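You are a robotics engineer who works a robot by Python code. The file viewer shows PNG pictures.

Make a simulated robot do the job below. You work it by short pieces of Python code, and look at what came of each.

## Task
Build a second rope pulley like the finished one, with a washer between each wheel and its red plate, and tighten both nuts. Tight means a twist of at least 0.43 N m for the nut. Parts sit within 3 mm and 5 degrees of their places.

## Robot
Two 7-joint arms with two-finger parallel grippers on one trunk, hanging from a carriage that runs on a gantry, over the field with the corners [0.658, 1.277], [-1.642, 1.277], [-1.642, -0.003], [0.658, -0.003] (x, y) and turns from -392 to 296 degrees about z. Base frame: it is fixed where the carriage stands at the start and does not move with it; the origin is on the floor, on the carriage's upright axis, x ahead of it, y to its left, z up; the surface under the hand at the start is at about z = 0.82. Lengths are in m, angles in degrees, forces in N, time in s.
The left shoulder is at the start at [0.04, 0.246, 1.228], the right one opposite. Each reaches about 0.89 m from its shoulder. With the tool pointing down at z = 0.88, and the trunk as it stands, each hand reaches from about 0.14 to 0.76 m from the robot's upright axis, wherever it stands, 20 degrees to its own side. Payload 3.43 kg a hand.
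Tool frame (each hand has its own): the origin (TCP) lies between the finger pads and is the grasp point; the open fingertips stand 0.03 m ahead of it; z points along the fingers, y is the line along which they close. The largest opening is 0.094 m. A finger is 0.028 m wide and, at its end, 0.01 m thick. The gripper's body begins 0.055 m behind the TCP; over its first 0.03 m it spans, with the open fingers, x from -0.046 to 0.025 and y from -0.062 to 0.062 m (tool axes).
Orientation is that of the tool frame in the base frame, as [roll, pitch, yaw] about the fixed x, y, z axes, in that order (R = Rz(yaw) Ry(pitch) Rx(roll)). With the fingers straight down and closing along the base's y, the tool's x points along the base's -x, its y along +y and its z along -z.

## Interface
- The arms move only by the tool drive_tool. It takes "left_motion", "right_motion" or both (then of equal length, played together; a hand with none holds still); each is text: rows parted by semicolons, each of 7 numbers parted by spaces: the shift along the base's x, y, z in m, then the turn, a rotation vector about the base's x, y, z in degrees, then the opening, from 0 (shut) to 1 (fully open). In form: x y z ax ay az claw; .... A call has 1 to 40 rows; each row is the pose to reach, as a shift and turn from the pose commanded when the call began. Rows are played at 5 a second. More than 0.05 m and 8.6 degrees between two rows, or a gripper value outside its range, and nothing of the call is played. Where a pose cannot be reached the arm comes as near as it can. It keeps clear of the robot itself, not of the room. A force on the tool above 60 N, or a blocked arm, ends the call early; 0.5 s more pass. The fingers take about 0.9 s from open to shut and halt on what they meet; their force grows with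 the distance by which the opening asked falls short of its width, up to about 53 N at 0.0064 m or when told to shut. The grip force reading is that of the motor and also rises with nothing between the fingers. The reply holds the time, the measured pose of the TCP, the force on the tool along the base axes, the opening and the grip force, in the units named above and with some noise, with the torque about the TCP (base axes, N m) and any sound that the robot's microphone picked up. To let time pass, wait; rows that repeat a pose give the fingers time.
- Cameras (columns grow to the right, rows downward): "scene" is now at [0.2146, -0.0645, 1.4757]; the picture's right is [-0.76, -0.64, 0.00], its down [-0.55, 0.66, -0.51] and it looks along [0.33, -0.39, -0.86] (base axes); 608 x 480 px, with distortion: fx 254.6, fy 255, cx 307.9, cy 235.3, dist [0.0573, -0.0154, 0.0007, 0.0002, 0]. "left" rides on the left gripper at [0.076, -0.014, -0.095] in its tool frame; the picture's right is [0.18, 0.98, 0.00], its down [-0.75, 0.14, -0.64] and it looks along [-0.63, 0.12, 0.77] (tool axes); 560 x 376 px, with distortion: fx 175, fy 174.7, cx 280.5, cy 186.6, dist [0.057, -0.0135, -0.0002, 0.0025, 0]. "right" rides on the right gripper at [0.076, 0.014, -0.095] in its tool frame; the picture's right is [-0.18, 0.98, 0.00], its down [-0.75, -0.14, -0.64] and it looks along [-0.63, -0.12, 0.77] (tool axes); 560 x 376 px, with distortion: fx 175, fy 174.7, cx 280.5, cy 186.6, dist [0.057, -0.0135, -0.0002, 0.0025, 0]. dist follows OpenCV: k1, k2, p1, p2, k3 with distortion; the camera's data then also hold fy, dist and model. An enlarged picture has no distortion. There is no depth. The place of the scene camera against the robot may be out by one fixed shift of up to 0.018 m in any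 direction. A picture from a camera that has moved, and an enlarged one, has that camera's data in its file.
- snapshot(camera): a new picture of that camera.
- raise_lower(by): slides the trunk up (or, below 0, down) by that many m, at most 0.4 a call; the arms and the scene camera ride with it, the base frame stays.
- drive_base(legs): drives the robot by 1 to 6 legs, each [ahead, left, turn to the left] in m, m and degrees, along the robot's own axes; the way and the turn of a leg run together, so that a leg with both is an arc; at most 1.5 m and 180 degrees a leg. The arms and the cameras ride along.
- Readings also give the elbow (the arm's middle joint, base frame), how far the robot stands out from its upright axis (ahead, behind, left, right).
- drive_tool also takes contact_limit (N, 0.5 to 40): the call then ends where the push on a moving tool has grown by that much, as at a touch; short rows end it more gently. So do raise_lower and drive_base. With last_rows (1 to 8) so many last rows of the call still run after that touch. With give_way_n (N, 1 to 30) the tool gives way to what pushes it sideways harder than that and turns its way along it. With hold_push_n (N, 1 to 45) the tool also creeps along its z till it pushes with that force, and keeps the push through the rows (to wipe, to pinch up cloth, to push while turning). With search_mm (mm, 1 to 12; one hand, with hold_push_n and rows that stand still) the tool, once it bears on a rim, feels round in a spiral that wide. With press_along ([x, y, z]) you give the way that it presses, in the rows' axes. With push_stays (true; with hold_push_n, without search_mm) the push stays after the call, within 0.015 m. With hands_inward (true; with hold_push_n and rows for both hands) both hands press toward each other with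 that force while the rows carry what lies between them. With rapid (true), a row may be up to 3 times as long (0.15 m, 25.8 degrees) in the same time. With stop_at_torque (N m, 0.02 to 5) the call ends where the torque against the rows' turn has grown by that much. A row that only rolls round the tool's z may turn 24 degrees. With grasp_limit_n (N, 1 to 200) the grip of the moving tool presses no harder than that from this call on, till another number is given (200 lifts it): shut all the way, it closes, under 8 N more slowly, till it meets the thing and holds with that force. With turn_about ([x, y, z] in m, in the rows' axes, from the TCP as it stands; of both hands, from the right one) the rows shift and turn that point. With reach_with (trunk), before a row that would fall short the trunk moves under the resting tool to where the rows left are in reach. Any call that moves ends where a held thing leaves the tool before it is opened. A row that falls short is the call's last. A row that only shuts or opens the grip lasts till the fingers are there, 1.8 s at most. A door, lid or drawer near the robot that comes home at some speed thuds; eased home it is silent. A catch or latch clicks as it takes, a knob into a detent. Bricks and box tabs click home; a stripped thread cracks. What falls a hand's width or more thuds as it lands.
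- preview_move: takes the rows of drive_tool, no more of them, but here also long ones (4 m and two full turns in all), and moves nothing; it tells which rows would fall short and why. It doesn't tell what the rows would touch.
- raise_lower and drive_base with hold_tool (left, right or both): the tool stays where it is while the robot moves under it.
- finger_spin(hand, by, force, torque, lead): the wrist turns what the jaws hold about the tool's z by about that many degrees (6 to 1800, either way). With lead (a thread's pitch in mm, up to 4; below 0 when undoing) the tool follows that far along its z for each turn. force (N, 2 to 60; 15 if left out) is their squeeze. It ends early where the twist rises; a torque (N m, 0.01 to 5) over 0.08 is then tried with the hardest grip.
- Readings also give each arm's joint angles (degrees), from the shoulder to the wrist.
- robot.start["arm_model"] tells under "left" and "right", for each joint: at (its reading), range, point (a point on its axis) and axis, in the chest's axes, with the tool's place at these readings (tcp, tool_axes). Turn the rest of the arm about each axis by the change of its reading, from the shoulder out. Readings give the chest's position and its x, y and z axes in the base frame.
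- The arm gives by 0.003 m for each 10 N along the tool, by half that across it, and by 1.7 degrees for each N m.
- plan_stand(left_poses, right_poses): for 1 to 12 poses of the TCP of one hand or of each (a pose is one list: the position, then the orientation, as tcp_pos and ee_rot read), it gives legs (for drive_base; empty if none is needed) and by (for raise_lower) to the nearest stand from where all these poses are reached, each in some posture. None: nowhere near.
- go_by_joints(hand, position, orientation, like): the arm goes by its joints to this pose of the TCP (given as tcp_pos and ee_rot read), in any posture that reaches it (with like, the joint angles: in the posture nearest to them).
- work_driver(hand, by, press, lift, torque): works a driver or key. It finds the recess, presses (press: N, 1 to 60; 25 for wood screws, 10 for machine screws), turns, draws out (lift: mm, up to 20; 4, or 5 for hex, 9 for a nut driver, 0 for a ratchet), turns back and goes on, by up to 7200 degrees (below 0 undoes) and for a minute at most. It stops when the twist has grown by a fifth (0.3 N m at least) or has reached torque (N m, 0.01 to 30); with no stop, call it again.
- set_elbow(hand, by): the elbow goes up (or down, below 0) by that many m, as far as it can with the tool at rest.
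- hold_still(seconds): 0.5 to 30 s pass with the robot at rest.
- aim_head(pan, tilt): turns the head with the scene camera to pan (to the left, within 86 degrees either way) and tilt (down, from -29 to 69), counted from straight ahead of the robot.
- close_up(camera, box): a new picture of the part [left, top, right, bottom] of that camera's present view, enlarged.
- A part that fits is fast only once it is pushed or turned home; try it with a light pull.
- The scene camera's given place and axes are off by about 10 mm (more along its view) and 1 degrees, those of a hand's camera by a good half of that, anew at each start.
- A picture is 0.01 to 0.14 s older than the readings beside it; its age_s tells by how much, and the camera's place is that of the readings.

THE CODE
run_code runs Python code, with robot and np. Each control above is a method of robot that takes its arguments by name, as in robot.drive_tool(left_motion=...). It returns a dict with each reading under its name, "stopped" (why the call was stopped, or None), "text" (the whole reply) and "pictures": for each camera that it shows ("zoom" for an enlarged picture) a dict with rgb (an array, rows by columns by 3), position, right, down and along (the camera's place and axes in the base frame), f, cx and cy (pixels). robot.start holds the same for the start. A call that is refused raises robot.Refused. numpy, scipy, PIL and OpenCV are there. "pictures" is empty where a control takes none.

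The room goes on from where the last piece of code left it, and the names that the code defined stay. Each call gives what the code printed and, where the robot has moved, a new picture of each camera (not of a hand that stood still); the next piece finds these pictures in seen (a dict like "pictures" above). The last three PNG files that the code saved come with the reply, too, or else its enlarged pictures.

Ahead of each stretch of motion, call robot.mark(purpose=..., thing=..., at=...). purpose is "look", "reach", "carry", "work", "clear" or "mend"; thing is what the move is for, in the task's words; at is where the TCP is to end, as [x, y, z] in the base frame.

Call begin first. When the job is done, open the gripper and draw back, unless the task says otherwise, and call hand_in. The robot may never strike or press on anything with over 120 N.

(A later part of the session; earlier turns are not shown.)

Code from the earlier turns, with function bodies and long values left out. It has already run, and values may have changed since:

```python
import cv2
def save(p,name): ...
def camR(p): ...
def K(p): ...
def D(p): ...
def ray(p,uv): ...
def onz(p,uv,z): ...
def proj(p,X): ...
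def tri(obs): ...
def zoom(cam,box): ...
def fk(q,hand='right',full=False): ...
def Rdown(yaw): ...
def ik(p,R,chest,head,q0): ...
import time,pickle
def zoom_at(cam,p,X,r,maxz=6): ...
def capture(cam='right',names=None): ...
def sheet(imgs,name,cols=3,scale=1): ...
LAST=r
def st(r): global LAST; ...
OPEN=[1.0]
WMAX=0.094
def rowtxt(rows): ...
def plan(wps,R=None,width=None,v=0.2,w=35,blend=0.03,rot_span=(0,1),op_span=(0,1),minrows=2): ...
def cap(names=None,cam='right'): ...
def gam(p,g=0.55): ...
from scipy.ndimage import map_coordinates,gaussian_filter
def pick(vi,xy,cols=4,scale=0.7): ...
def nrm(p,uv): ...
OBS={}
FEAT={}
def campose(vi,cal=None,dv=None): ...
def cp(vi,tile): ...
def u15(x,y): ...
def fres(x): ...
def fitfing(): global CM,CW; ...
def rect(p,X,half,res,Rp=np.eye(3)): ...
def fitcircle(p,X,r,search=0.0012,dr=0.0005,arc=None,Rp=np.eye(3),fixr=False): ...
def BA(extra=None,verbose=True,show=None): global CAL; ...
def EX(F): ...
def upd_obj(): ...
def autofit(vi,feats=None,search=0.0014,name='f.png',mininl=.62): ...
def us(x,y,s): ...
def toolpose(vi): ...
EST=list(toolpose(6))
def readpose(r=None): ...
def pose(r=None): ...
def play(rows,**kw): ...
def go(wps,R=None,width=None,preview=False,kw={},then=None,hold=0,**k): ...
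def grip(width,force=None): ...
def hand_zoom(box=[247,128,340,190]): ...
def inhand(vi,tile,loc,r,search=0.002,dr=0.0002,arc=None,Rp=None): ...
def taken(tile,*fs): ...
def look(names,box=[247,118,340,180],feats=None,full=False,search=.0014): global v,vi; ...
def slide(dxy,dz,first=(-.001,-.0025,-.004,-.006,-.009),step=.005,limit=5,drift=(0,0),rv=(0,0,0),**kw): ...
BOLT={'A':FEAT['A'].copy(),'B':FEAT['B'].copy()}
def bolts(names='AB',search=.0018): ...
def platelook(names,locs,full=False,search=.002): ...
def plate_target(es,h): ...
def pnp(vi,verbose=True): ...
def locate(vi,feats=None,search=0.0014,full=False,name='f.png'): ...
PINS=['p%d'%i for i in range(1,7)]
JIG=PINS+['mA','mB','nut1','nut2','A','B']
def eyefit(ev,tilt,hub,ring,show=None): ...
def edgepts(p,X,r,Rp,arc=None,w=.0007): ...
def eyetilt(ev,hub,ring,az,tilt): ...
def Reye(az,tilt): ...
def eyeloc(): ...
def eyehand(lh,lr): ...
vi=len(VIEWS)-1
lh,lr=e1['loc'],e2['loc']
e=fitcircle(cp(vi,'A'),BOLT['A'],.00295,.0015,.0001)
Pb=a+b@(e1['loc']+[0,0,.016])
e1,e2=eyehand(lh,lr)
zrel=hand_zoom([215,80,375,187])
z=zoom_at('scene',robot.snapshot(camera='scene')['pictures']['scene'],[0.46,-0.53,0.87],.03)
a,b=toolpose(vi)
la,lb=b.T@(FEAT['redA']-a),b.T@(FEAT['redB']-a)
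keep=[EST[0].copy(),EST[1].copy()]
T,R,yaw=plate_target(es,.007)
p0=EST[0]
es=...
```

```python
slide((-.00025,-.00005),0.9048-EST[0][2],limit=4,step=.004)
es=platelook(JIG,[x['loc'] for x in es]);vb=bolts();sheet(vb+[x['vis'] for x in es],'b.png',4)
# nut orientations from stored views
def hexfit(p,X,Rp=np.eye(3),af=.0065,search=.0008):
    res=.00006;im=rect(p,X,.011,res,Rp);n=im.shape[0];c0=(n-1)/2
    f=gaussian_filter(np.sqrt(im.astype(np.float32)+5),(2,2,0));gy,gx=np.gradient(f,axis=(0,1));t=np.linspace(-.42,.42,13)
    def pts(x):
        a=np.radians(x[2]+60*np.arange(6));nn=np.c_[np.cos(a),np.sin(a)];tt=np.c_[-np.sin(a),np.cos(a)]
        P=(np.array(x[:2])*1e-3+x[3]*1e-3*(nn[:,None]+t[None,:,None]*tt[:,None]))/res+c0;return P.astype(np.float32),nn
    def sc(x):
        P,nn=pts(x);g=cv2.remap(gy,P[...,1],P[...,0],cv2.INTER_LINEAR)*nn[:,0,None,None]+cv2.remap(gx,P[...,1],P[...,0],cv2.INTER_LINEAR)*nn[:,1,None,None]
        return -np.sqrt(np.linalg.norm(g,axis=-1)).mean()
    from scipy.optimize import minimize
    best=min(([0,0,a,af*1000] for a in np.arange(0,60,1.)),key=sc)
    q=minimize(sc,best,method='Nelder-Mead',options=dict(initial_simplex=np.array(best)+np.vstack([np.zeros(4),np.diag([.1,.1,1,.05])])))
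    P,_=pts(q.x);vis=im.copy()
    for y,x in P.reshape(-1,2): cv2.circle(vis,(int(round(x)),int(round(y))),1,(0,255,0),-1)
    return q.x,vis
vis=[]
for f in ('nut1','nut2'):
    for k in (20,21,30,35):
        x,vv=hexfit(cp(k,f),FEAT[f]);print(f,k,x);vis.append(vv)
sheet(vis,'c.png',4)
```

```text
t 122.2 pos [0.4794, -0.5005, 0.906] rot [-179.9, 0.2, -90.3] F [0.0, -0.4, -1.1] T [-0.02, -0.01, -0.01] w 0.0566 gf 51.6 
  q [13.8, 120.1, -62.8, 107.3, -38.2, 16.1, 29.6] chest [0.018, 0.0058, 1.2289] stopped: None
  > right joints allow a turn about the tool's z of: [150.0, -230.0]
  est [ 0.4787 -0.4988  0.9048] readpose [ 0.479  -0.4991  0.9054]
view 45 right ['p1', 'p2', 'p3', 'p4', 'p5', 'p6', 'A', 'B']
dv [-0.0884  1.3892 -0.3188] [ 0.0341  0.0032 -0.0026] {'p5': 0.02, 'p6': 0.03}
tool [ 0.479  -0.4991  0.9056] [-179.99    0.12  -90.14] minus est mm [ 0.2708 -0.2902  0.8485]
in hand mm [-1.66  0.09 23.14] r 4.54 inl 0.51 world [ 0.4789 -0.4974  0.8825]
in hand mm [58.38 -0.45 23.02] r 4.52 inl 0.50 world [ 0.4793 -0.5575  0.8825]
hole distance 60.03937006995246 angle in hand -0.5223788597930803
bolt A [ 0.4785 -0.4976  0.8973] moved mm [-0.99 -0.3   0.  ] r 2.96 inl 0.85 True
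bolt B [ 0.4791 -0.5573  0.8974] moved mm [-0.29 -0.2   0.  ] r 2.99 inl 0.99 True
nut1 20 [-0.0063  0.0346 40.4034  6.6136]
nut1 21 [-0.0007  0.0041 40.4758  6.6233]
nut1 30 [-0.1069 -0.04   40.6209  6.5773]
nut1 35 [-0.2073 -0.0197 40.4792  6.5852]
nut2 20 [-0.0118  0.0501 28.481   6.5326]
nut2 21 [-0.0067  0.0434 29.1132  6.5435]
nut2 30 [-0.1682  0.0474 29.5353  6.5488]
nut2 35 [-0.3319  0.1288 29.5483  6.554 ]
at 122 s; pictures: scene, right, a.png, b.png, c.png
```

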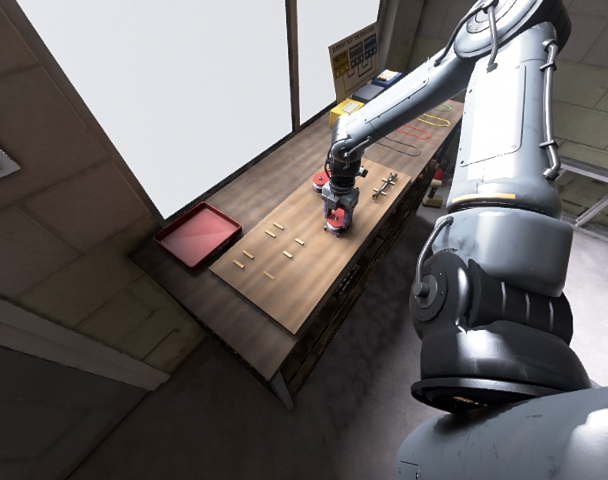

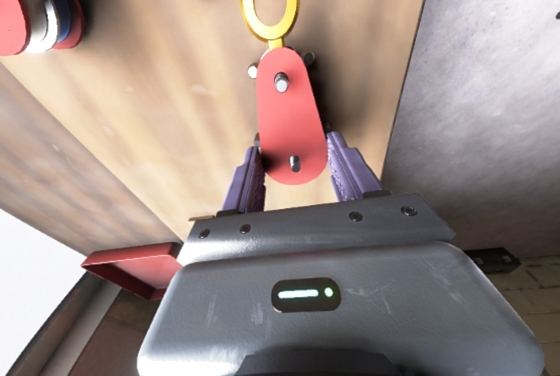

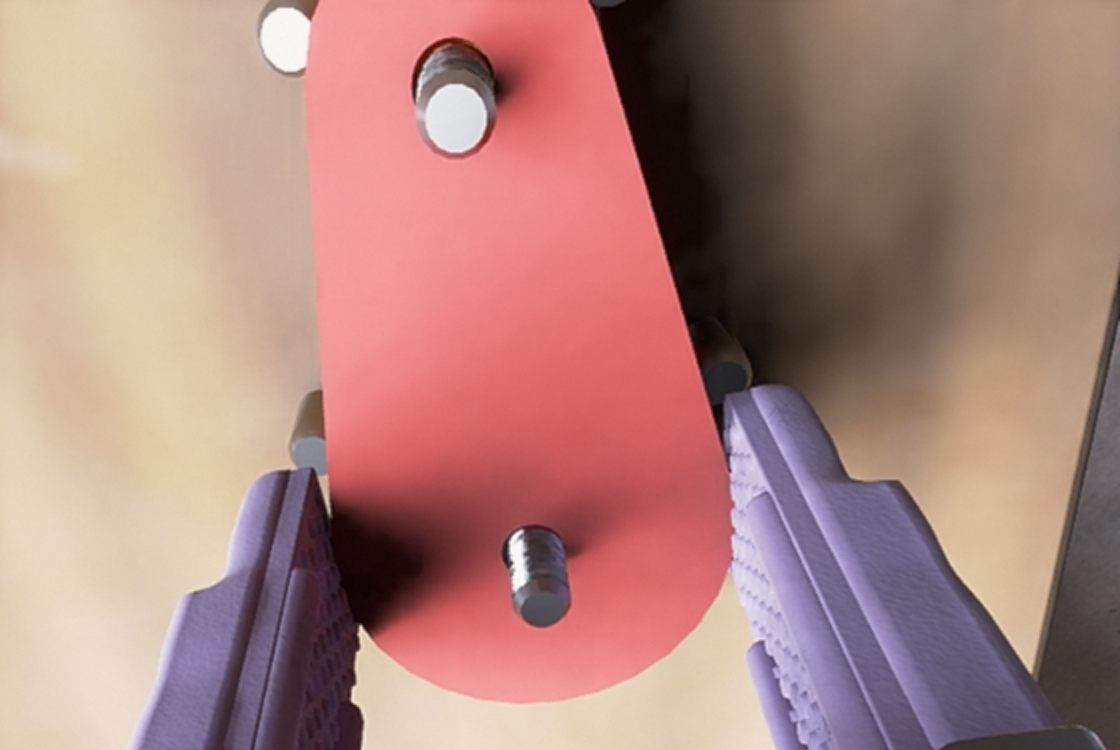

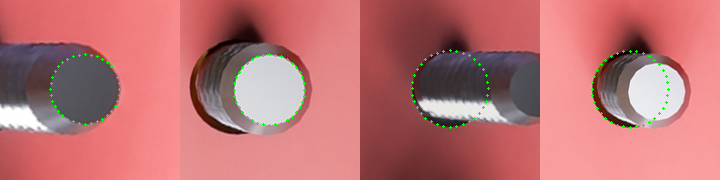

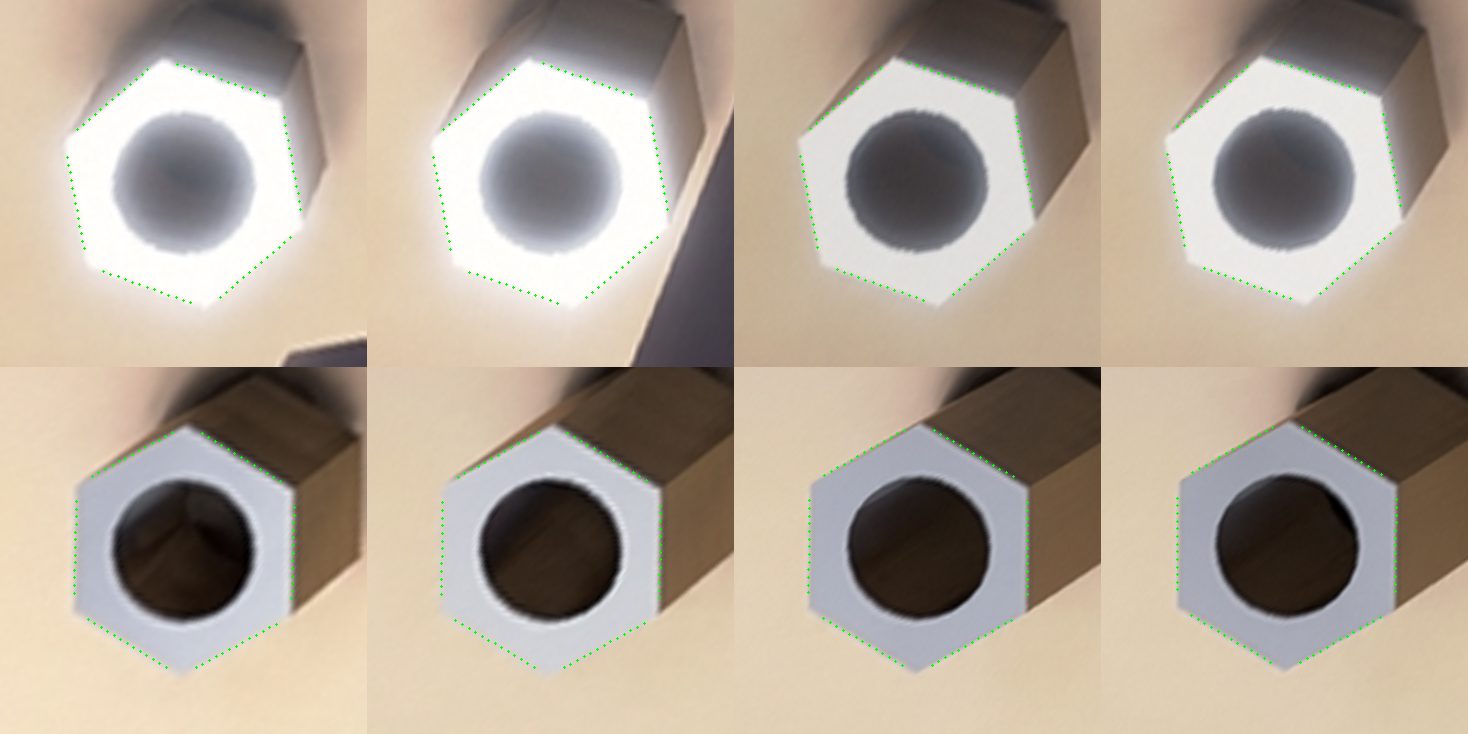

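```python
p0=EST[0].copy()
robot.mark(purpose='clear',thing='red top plate',at=list(p0+[0,0,.04]))
grip(0.066)
T=np.r_[FEAT['nut1'][:2],0.912]
robot.mark(purpose='reach',thing='first nut',at=[T[0],T[1],0.8695])
go([p0+[0,0,.045],np.r_[T[:2],0.948],T],Rdown(310.5),0.024,op_span=(.22,.4),rot_span=(.2,.8),v=0.1,w=42,blend=.016,hold=1)
look(JIG,[247,105,340,167]);vb=bolts()
```

```text
t 123.0 pos [0.4793, -0.5004, 0.9058] rot [-179.9, 0.2, -90.3] F [-0.8, 0.3, 0.1] T [0.05, 0.01, 0.03] w 0.0665 gf 0.1 
  q [13.8, 120.1, -62.8, 107.4, -38.2, 16.0, 29.6] chest [0.018, 0.0058, 1.2289] stopped: None
  > right_mean force: [0.07, -0.1, -0.21]
  > right joints allow a turn about the tool's z of: [150.0, -230.0]
  est [ 0.479  -0.4991  0.9056] readpose [ 0.4788 -0.4988  0.9052]
t 126.3 pos [0.5247, -0.6146, 0.9106] rot [-179.8, -0.1, -49.4] F [0.2, 0.6, 0.7] T [-0.04, 0.0, 0.02] w 0.0242 gf 0.0 
  q [-2.9, 115.7, -58.2, 81.2, -30.9, 33.2, -19.0] chest [0.018, 0.0058, 1.2289] stopped: None
  > right joints allow a turn about the tool's z of: [210.0, -210.0]
  est [ 0.5246 -0.6131  0.912 ] readpose [ 0.5244 -0.6131  0.9109]
view 46 right ['p1', 'p2', 'p3', 'p4', 'p5', 'p6', 'mA', 'nut1', 'nut2', 'A', 'B']
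dv [ 0.3705  0.5539 -0.683 ] [0.1035 0.0179 0.0145] {'nut1': 0.12, 'nut2': 0.07, 'mA': 0.24, 'p5': 0.17}
tool [ 0.5249 -0.6129  0.9118] [-179.88    0.06  -49.53] minus est mm [ 0.2622  0.2149 -0.1708]
bolt A [ 0.4805 -0.4983  0.8973] moved mm [ 1.01 -1.07  0.  ] r 3.03 inl 0.42 False
bolt B [ 0.4774 -0.5556  0.8974] moved mm [-2.05  1.47  0.  ] r 3.02 inl 0.39 False
at 126 s; pictures: scene, right, f.png, a.png
```

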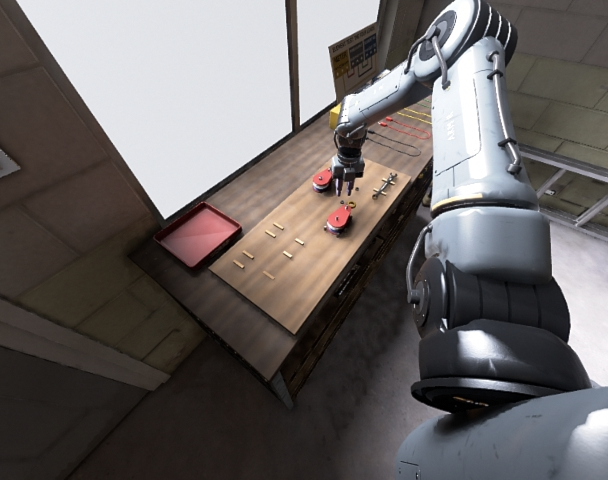

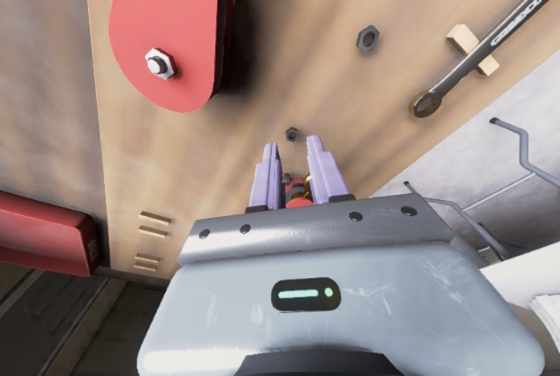

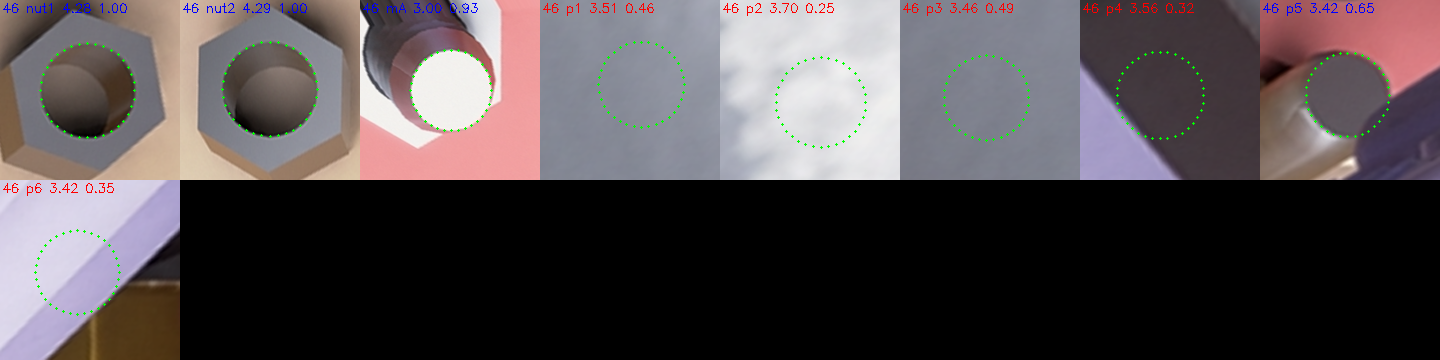

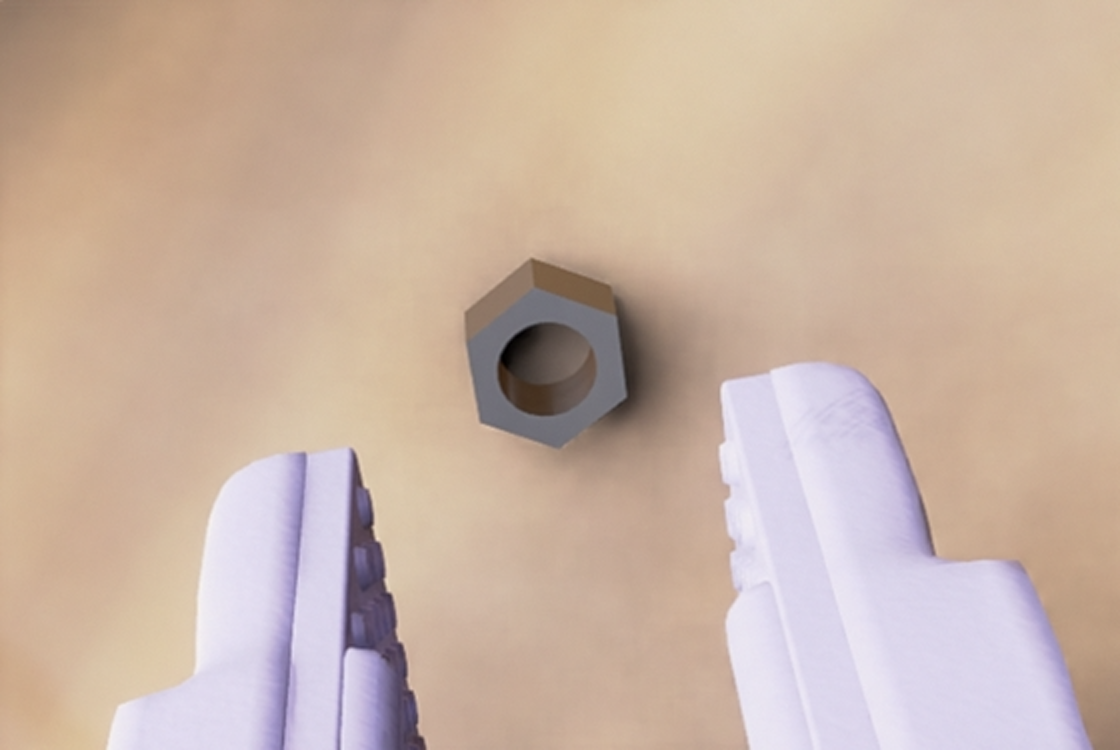

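```python
for k in list(OBS):
    if k[1] in('eH','eR','A2'): del OBS[k]
oldA=FEAT['p1'].copy()+FEAT['p5']
t=time.time();BA(EX,1,show=['A','B','nut1','nut2','mA','mB']+PINS);print(time.time()-t)
sh=(FEAT['p1']+FEAT['p5']-oldA)/2;print('shift',sh*1000)
BOLT['A']=np.array([0.4785,-0.4974,0.8973])+sh;BOLT['B']=np.array([0.4791,-0.5573,0.8974])+sh
EST[:]=toolpose(vi);print(EST[0])
T=np.r_[FEAT['nut1'][:2],FEAT['nut1'][2]+.0243]
go([T+[0,0,.008]],Rdown(310.5),0.021,v=0.06)
look(JIG,[247,118,340,180]);a,b=toolpose(vi);print(b.T@(FEAT['nut1']-a)*1000)
go([T],Rdown(310.5),v=0.02,kw=dict(contact_limit=4))
look(JIG,[247,118,340,180]);a,b=toolpose(vi);print(b.T@(FEAT['nut1']-a)*1000)
```

```text
cost 88.3 n 222 CAL [-10.926    5.6156 -10.2889] [-0.8289 -0.1776  0.0573] sd [0.0744 0.2335 0.395 ] [0.052  0.0351 0.0363] cam in tool [ 0.0803  0.0037 -0.1065]
46 [ 0.75  0.27 -0.58] [ 0.   -0.07  0.05] {'nut1': 0.08, 'nut2': 0.02, 'mA': 0.02, 'p5': 0.06}
A [ 0.4799 -0.4975  0.8964] | B [ 0.4798 -0.5573  0.8965] | p1 [ 0.4465 -0.5049  0.8537] | p2 [ 0.4557 -0.4734  0.8537] | p3 [ 0.5041 -0.4733  0.8536] | p4 [ 0.5132 -0.5049  0.8536] | p5 [ 0.5005 -0.562   0.8536] | p6 [ 0.4592 -0.562   0.8536] | nut1 [ 0.525  -0.6134  0.8441] | nut2 [ 0.5159 -0.7044  0.8441] | mA [ 0.6298 -0.6275  0.8963] | mB [ 0.6299 -0.6876  0.8963] | 
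2.1066625118255615
shift [ 0.4682 -0.2414 -0.8915]
[ 0.5254 -0.6134  0.9117]
t 127.5 pos [0.524, -0.6135, 0.8767] rot [-179.8, -0.1, -49.4] F [0.6, -0.2, -0.4] T [-0.03, -0.01, 0.03] w 0.0212 gf 0.0 
  q [-4.9, 111.2, -56.9, 78.8, -30.4, 30.9, -19.7] chest [0.018, 0.0058, 1.2289] stopped: None
  > right joints allow a turn about the tool's z of: [210.0, -200.0]
  est [ 0.525  -0.6134  0.8764] readpose [ 0.5234 -0.6126  0.8763]
view 47 right ['p1', 'p2', 'p3', 'p4', 'p5', 'p6', 'mA', 'nut1', 'nut2', 'A', 'B']
dv [-0.0672 -0.4033  0.3249] [-0.0187  0.0053 -0.0236] {'nut1': 0.02, 'nut2': 0.03}
tool [ 0.5242 -0.6138  0.8767] [-179.78   -0.02  -49.55] minus est mm [-0.7899 -0.365   0.3796]
[ 0.2215 -0.7151 32.6826]
t 128.6 pos [0.5248, -0.613, 0.8682] rot [179.6, -0.1, -49.4] F [-0.7, 0.7, 1.5] T [0.05, -0.01, 0.02] w 0.0212 gf 0.0 
  q [-6.2, 109.9, -55.3, 77.8, -31.3, 30.2, -20.1] chest [0.018, 0.0058, 1.2289] stopped: None
  > right joints allow a turn about the tool's z of: [210.0, -200.0]
  est [ 0.525  -0.6134  0.8684] readpose [ 0.5245 -0.6123  0.8679]
view 48 right ['p1', 'p2', 'p3', 'p4', 'p5', 'p6', 'mA', 'nut1', 'nut2', 'A', 'B']
dv [-0.6    -0.0335 -0.0539] [-0.0072  0.0127 -0.0112] {'nut1': 0.01, 'nut2': 0.02}
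tool [ 0.5253 -0.6133  0.8687] [179.49  -0.08 -49.49] minus est mm [0.3513 0.1182 0.3576]
[-0.1709  0.1239 24.6595]
at 129 s; pictures: scene, right, f.png, a.png
```

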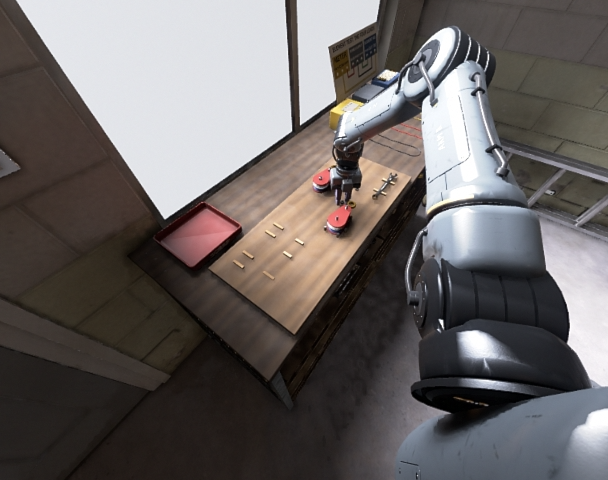

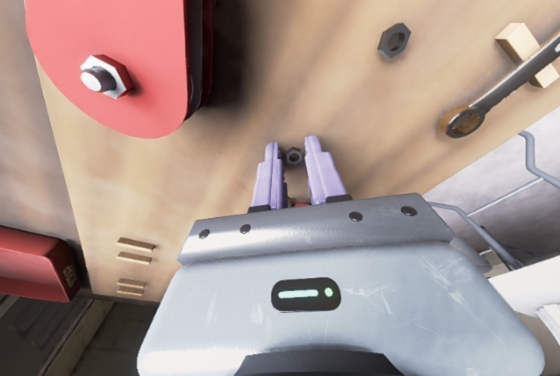

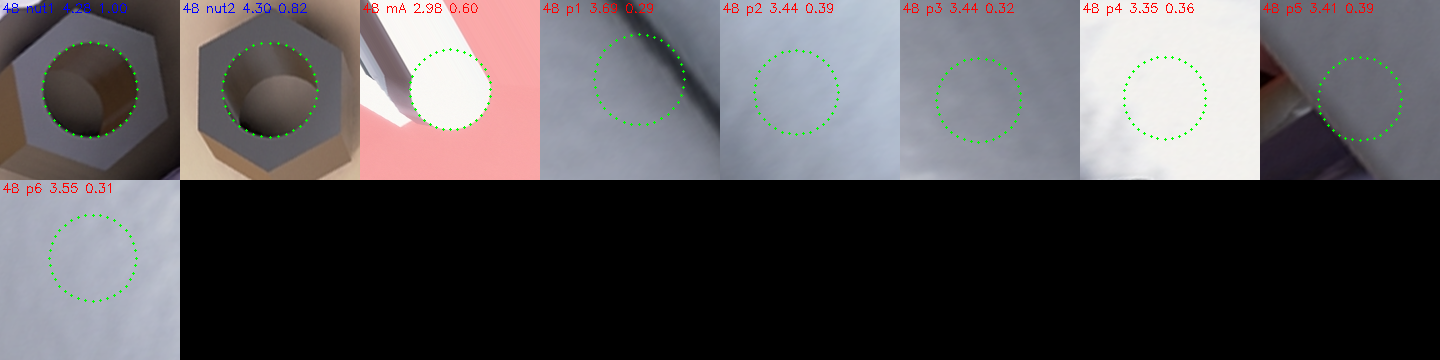

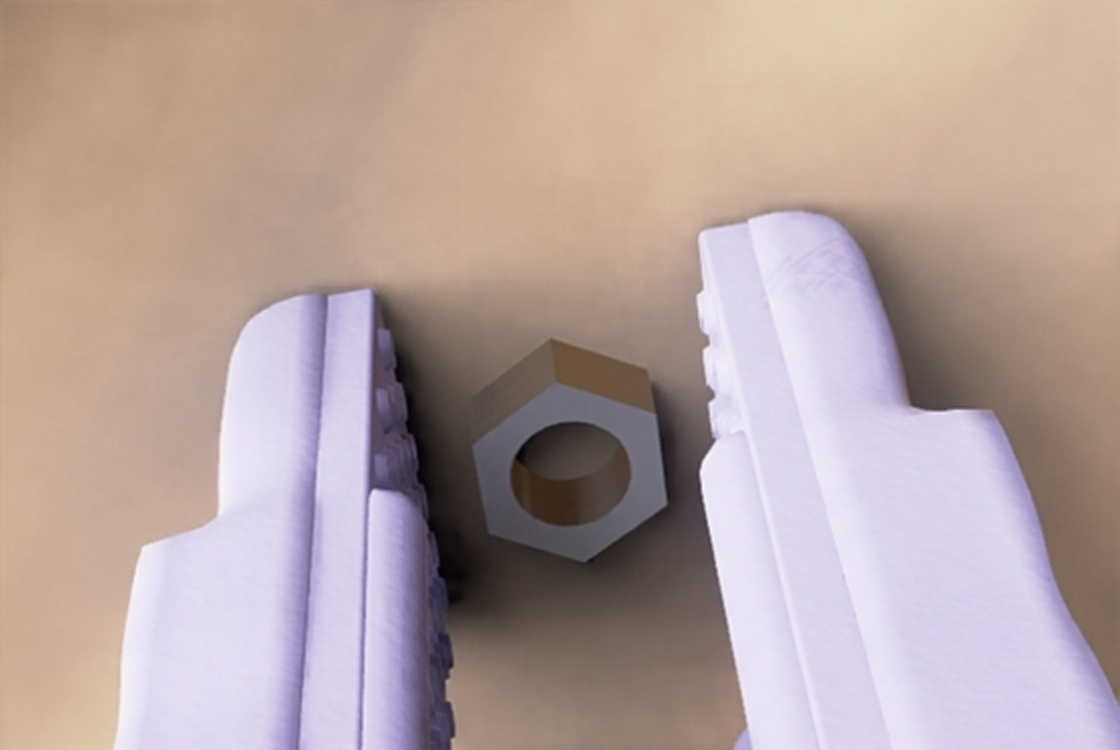

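```python
H=b.T@(FEAT['nut1']-a)
grip(0,40)
taken('nut1','nut1')
assert .0105<LAST['right_gripper_width']<.0135
RW=Rdown(310.5)
T=BOLT['A']+[0,0,.003]-RW@(H+[0,0,.0065])
robot.mark(purpose='carry',thing='first nut',at=list(T-[0,0,.005]))
p0=EST[0]
go([p0+[0,0,.082],T+[0,0,.021],T],RW,v=0.1,hold=1,blend=.018)
if not LAST['stopped']:
    look(JIG);vb=bolts()
    e=inhand(vi,'hand',H,.0043);a,b=toolpose(vi);Pb=a+b@(e['loc']+[0,0,.0065]);print((Pb-BOLT['A'])*1000);sheet(vb+[e['vis']],'b.png',4)
```

```text
t 129.8 pos [0.5249, -0.6131, 0.8682] rot [179.6, -0.1, -49.3] F [0.7, -0.4, 0.0] T [-0.01, 0.0, -0.02] w 0.012 gf 41.3 
  q [-6.2, 109.9, -55.3, 77.7, -31.3, 30.3, -20.1] chest [0.018, 0.0058, 1.2289] stopped: None
  > right_mean force: [-0.19, 0.28, 0.46]
  > right joints allow a turn about the tool's z of: [210.0, -200.0]
  est [ 0.5253 -0.6133  0.8687] readpose [ 0.5247 -0.6125  0.8681]
t 133.2 pos [0.4794, -0.4972, 0.929] rot [-179.8, 0.2, -49.5] F [0.4, 0.0, 0.4] T [0.02, -0.01, -0.02] w 0.0119 gf 41.0 
  q [5.8, 126.3, -59.8, 109.7, -31.3, 20.1, -7.2] chest [0.0201, 0.0057, 1.2296] stopped: None
  > right joints allow a turn about the tool's z of: [190.0, -190.0]
  est [ 0.4792 -0.4977  0.9306] readpose [ 0.4798 -0.496   0.9295]
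view 49 right ['p1', 'p2', 'p3', 'p4', 'p5', 'p6', 'A', 'B']
dv [-1.3286  0.4667  0.0706] [0.0171 0.0381 0.0294] {'p5': 0.03, 'p4': 0.05}
tool [ 0.4793 -0.497   0.9297] [-179.91    0.21  -49.52] minus est mm [ 0.1003  0.71   -0.8964]
bolt A [ 0.4791 -0.4974  0.8964] moved mm [-0.85  0.06  0.  ] r 2.91 inl 0.33 False
bolt B [ 0.4795 -0.5574  0.8965] moved mm [-0.29 -0.09  0.  ] r 3.00 inl 0.92 True
in hand mm [-0.31 -0.03 24.66] r 4.33 inl 0.86 world [ 0.4791 -0.4966  0.905 ]
[0.0914 1.035  2.1042]
at 133 s; pictures: scene, right, f.png, a.png, b.png
```

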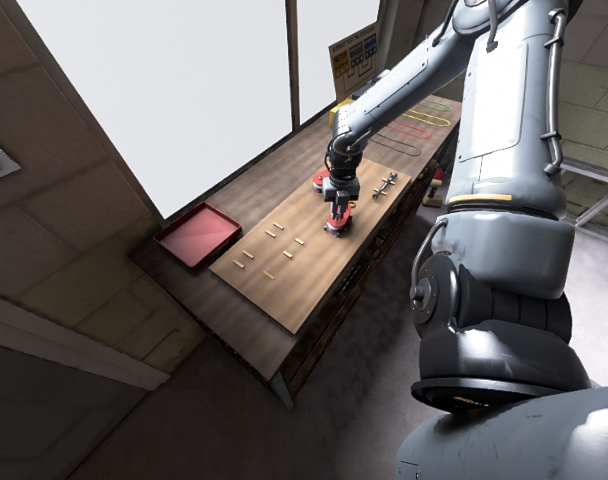

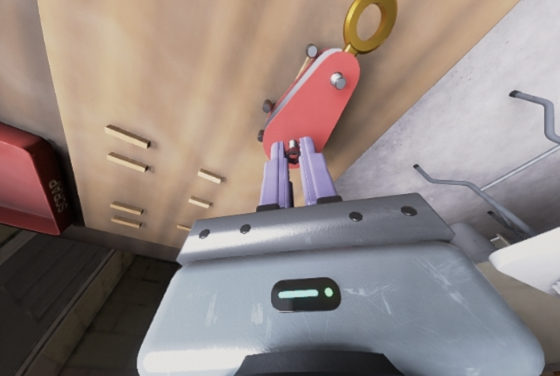

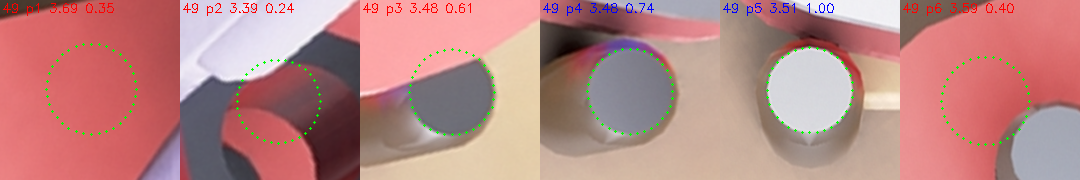

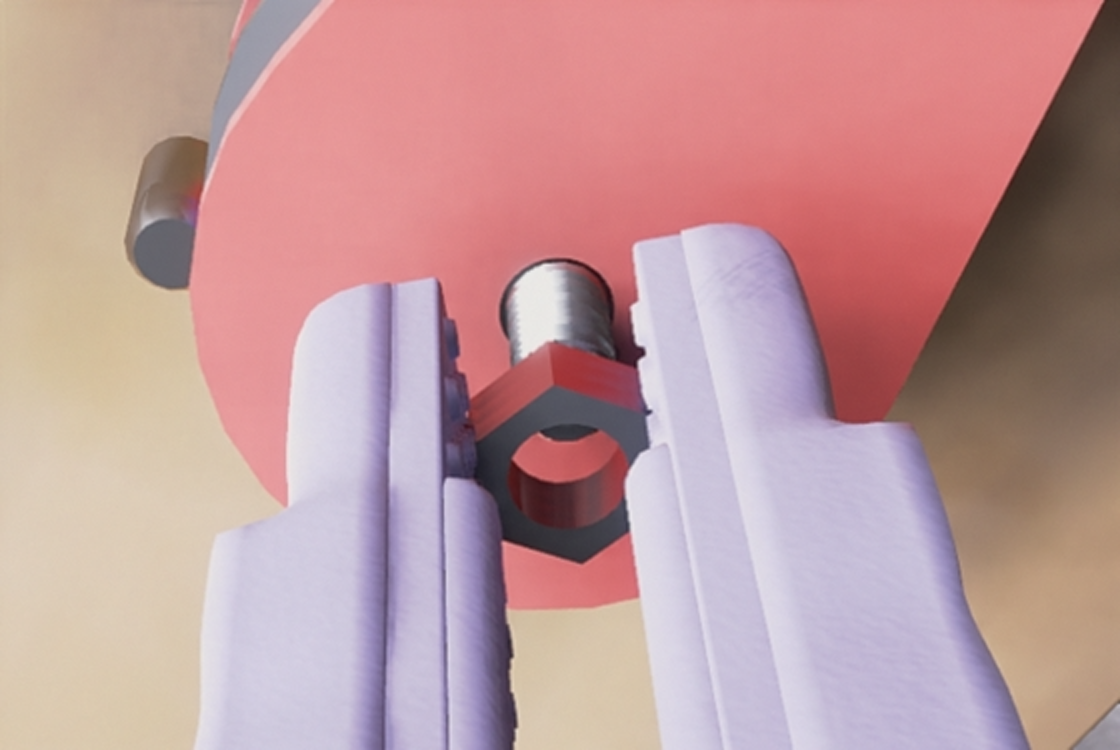

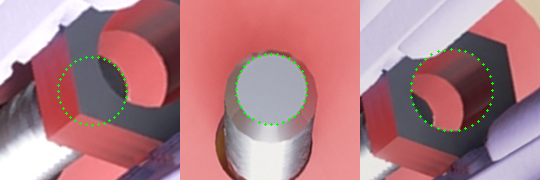

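```python
H=e['loc']
play([[0,-.0009,z,0,0,0,0] for z in (-.0005,-.0012,-.002,-.0028,-.0036,-.0044,-.0052,-.006,-.0068)],contact_limit=3)
def nutlook(n):
    global e,Pb
    look(JIG);vb=bolts()
    e=inhand(vi,'hand',H,.0043);a,b=toolpose(vi);Pb=a+b@(e['loc']+[0,0,.0065]);print('nut bottom - tip',(Pb-BOLT[n])*1000);sheet(vb+[e['vis']],'b.png',4)
nutlook('A')
```

```text
t 135.2 pos [0.4793, -0.4991, 0.9224] rot [-179.9, 0.3, -49.5] F [0.1, -0.2, 0.3] T [0.04, -0.01, 0.0] w 0.0119 gf 40.4 
  q [5.6, 125.4, -60.1, 109.1, -31.1, 19.6, -7.5] chest [0.0201, 0.0057, 1.2296] stopped: None
  > right joints allow a turn about the tool's z of: [190.0, -190.0]
  est [ 0.4793 -0.4979  0.9229] readpose [ 0.4797 -0.498   0.9231]
view 50 right ['p1', 'p2', 'p3', 'p4', 'p5', 'p6', 'A', 'B']
dv [ 1.109   0.0893 -0.1749] [ 0.0025 -0.0319 -0.0005] {'p5': 0.01}
tool [ 0.4788 -0.4987  0.9236] [-179.78    0.26  -49.33] minus est mm [-0.4669 -0.7883  0.7519]
bolt A [ 0.4788 -0.4974  0.8964] moved mm [-1.11  0.13  0.  ] r 3.03 inl 0.74 True
bolt B [ 0.4795 -0.5576  0.8965] moved mm [-0.35 -0.23  0.  ] r 3.00 inl 0.93 True
in hand mm [-0.32 -0.07 24.66] r 4.29 inl 0.64 world [ 0.4787 -0.4982  0.899 ]
nut bottom - tip [-0.1633 -0.8381 -3.9448]
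at 135 s; pictures: scene, right, f.png, a.png, b.png
```

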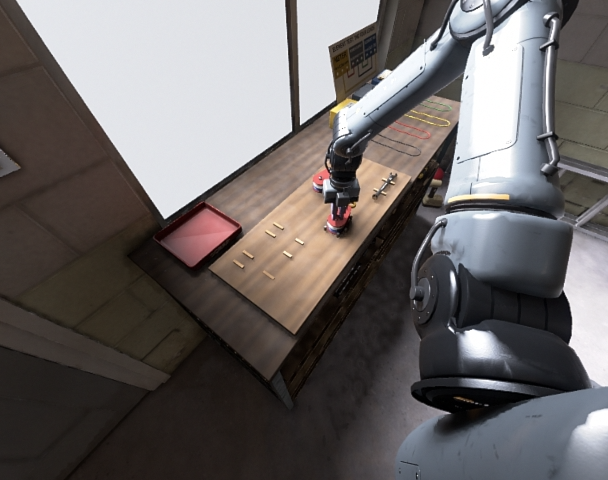

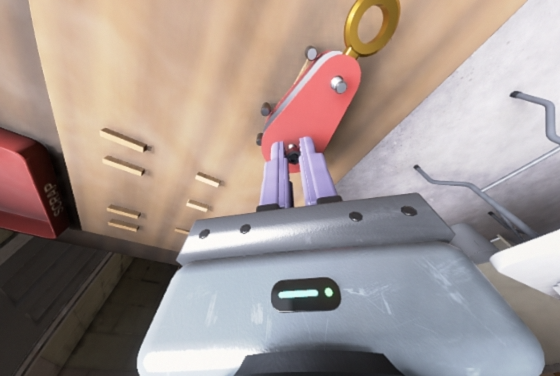

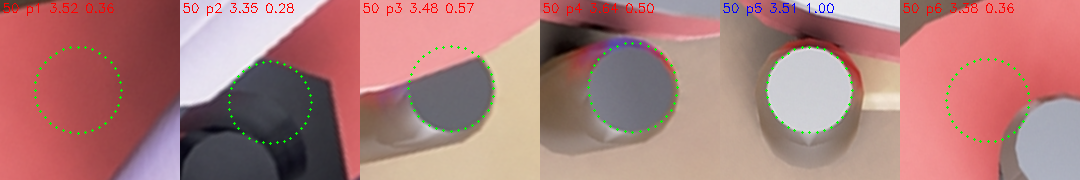

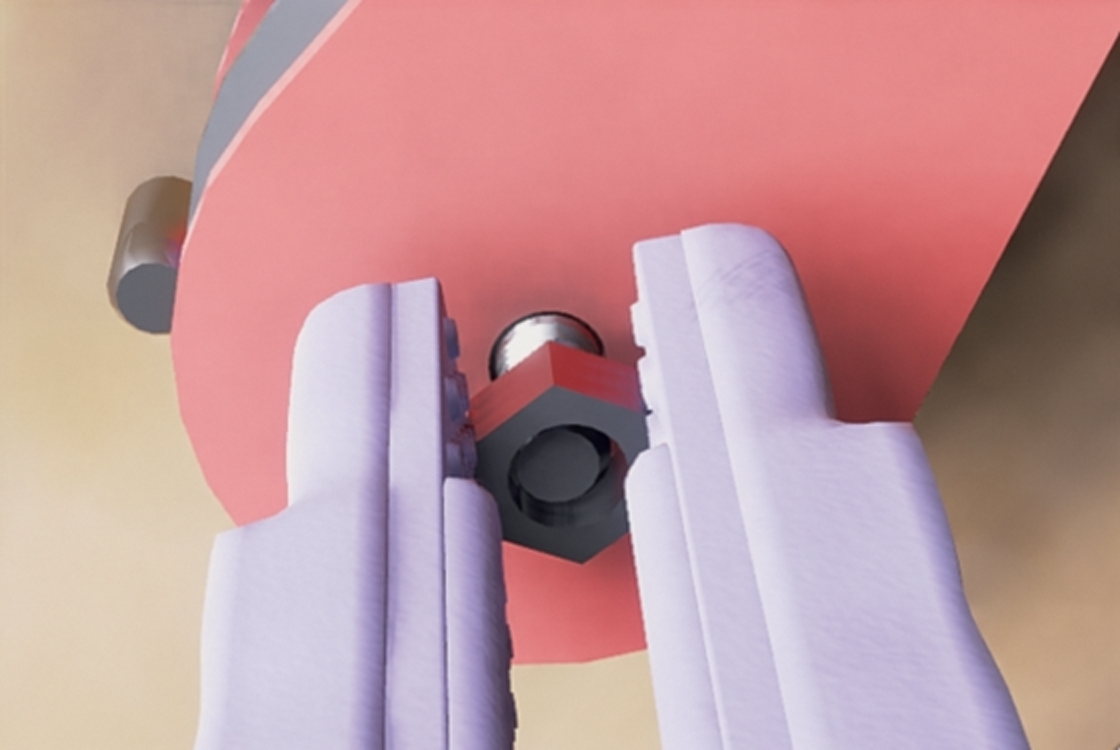

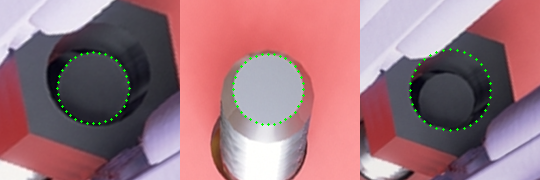

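```python
play([[.0001,.0005,z,0,0,0,0] for z in -np.arange(1,11)*.0008],contact_limit=3)
nutlook('A')
```

```text
t 137.3 pos [0.4794, -0.498, 0.9194] rot [-179.9, 0.2, -49.5] F [0.7, 0.7, 0.7] T [-0.01, 0.07, 0.02] w 0.0119 gf 40.8 
  q [5.3, 124.8, -59.8, 108.9, -31.2, 19.1, -7.4] chest [0.0201, 0.0057, 1.2296] stopped: stopped in row 8 (right hand): the force on the tool changed by as much as was asked; the commanded pose now lies on the row's line, as far along as the tool got
  > right joints allow a turn about the tool's z of: [190.0, -190.0]
  > stopped in row 8 (right hand): the force on the tool changed by as much as was asked; the commanded pose now lies on the row's line, as far along as the tool got
  est [ 0.4804 -0.497   0.9196] readpose [ 0.4804 -0.497   0.9196]
view 51 right ['p1', 'p2', 'p3', 'p4', 'p5', 'p6', 'A', 'B']
dv [-0.1126  0.6527  0.0186] [ 0.0179  0.0032 -0.003 ] {'p5': 0.01}
tool [ 0.4801 -0.4979  0.9202] [-179.85    0.35  -49.49] minus est mm [-0.3498 -0.8627  0.5902]
bolt A [ 0.4795 -0.497   0.8964] moved mm [-0.4  0.5  0. ] r 3.01 inl 0.79 True
bolt B [ 0.4797 -0.5573  0.8965] moved mm [-0.13 -0.02  0.  ] r 3.01 inl 0.90 True
in hand mm [-0.22  0.06 24.66] r 4.14 inl 0.64 world [ 0.4798 -0.4976  0.8956]
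nut bottom - tip [ 0.3158 -0.5616 -7.3476]
at 137 s; pictures: scene, right, f.png, a.png, b.png
```

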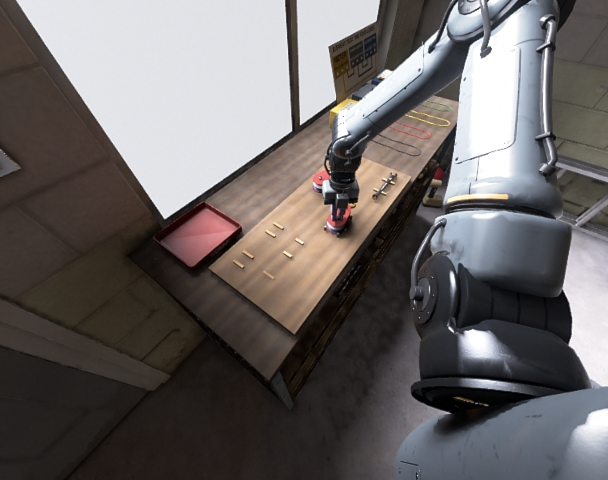

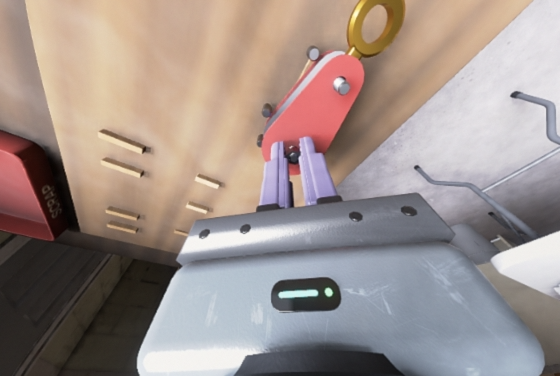

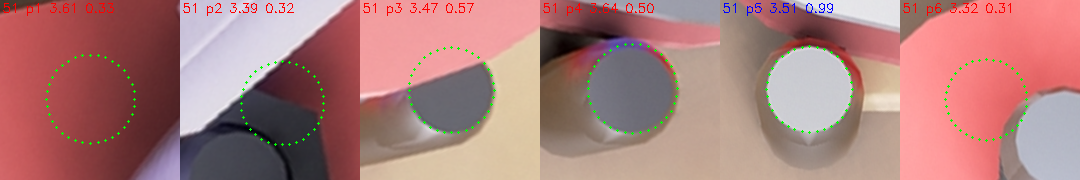

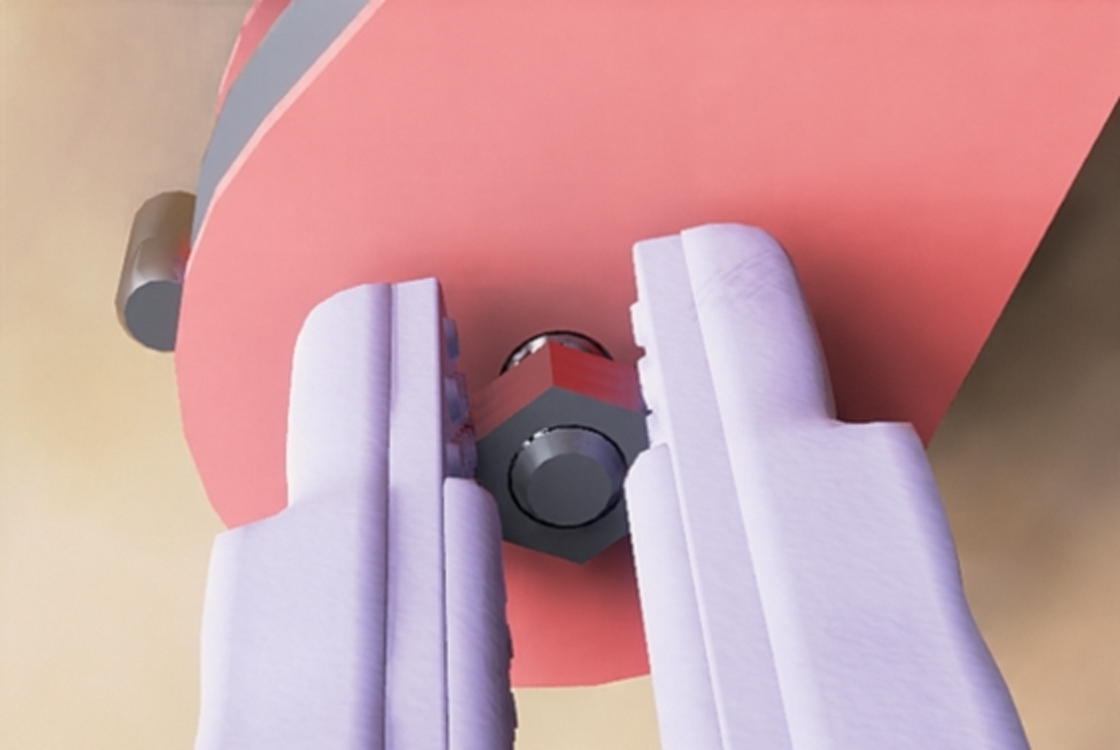

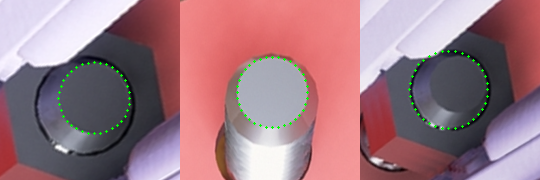

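```python
robot.mark(purpose='work',thing='first nut',at=[EST[0][0],EST[0][1],0.913])
def spin(**k):
    r=robot.finger_spin(hand='right',**k);st(r);EST[:]=readpose();OPEN[0]=r['right_gripper_width']/WMAX;print('  readpose',EST[0]);return r
r=spin(by=360,lead=1.25,force=20)
def nutheight(n,show=True):
    # nut top height from the offset of its hexagon against the bolt tip (both on the bolt's axis)
    p=cp(vi,'hand');eb=fitcircle(p,BOLT[n],.003,.002,.0001);tip=eb['C'];best=None
    for dz in np.arange(0,.0105,.0005):
        X=tip-[0,0,dz];x,vv,s=hexfit2(p,X)
        if best is None or s<best[0]: best=(s,dz,x,vv)
    s,dz,x,vv=best;x,vv=hexfit(p,tip-[0,0,dz]);C=tip-[0,0,dz]+np.r_[x[:2]*1e-3,0];o=p['position'];d=C-o
    t=((tip-o)[:2]@d[:2])/(d[:2]@d[:2]);N=o+t*d;a,b=toolpose(vi)
    print('tip',tip,'inl',round(eb['inl'],2),'tip over nut top mm %.2f'%((tip[2]-N[2])*1000),'side off',(N-tip)[:2]*1000,'flats %.1f af %.2f'%(x[2]%60,x[3]*t),'nut in hand',b.T@(N-a)*1000)
    sheet([cv2.resize(eb['vis'],vv.shape[:2]),vv],'b.png',2);return N,x[2]%60
def hexfit2(p,X,af=.0065):
    res=.0001;im=rect(p,X,.011,res);n=im.shape[0];c0=(n-1)/2
    f=gaussian_filter(np.sqrt(im.astype(np.float32)+5),(1.6,1.6,0));gy,gx=np.gradient(f,axis=(0,1));t=np.linspace(-.42,.42,13);out=[]
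    for ang in np.arange(0,60,1.5):
        a=np.radians(ang+60*np.arange(6));nn=np.c_[np.cos(a),np.sin(a)];tt=np.c_[-np.sin(a),np.cos(a)]
        P=((af*(nn[:,None]+t[None,:,None]*tt[:,None]))/res+c0).astype(np.float32)
        g=cv2.remap(gy,P[...,1],P[...,0],cv2.INTER_LINEAR)*nn[:,0,None,None]+cv2.remap(gx,P[...,1],P[...,0],cv2.INTER_LINEAR)*nn[:,1,None,None]
        out.append((-np.sqrt(np.linalg.norm(g,axis=-1)).mean(),ang))
    s,ang=min(out);return ang,im,s
look(JIG);vb=bolts();N,fl=nutheight('A')
vkeep=vi;vi=51;nutheight('A');vi=vkeep;N,fl=nutheight('A')
```

```text
t 154.6 pos [0.4784, -0.4976, 0.9184] rot [-179.5, 0.4, -50.0] F [-0.5, 0.3, -0.5] T [-0.02, 0.01, -0.01] w 0.0204 gf 0.2 
  q [9.4, 123.5, -61.1, 108.8, -34.2, 18.3, -8.4] chest [0.0201, 0.0057, 1.2296] stopped: None
  > right_mean force: [-0.02, -0.46, -0.01]
  > fingers rolled: 360.0
  > strokes: 4
  readpose [ 0.4796 -0.4966  0.9187]
view 52 right ['p1', 'p2', 'p3', 'p4', 'p5', 'p6', 'A', 'B']
dv [ 0.5032  0.3474 -0.0793] [ 0.0094 -0.0139 -0.0015] {'p5': 0.01}
tool [ 0.4788 -0.4972  0.9176] [-179.53    0.35  -49.98] minus est mm [-0.8361 -0.6445 -1.0766]
bolt A [ 0.4795 -0.4976  0.8964] moved mm [-0.45 -0.13  0.  ] r 2.97 inl 0.92 True
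bolt B [ 0.4794 -0.5574  0.8965] moved mm [-0.43 -0.12  0.  ] r 2.98 inl 0.94 True
tip [ 0.4795 -0.4977  0.8964] inl 0.79 tip over nut top mm 2.80 side off [0.0069 0.0051] flats 40.0 af 6.53 nut in hand [ 0.9634 -0.0658 23.9935]
tip [ 0.4796 -0.497   0.8964] inl 0.86 tip over nut top mm 1.63 side off [0.0098 0.0076] flats 41.3 af 6.52 nut in hand [-0.8383 -0.1086 25.4478]
tip [ 0.4795 -0.4977  0.8964] inl 0.79 tip over nut top mm 2.80 side off [0.0069 0.0051] flats 40.0 af 6.53 nut in hand [ 0.9634 -0.0658 23.9935]
at 155 s; pictures: scene, right, f.png, a.png, b.png
```

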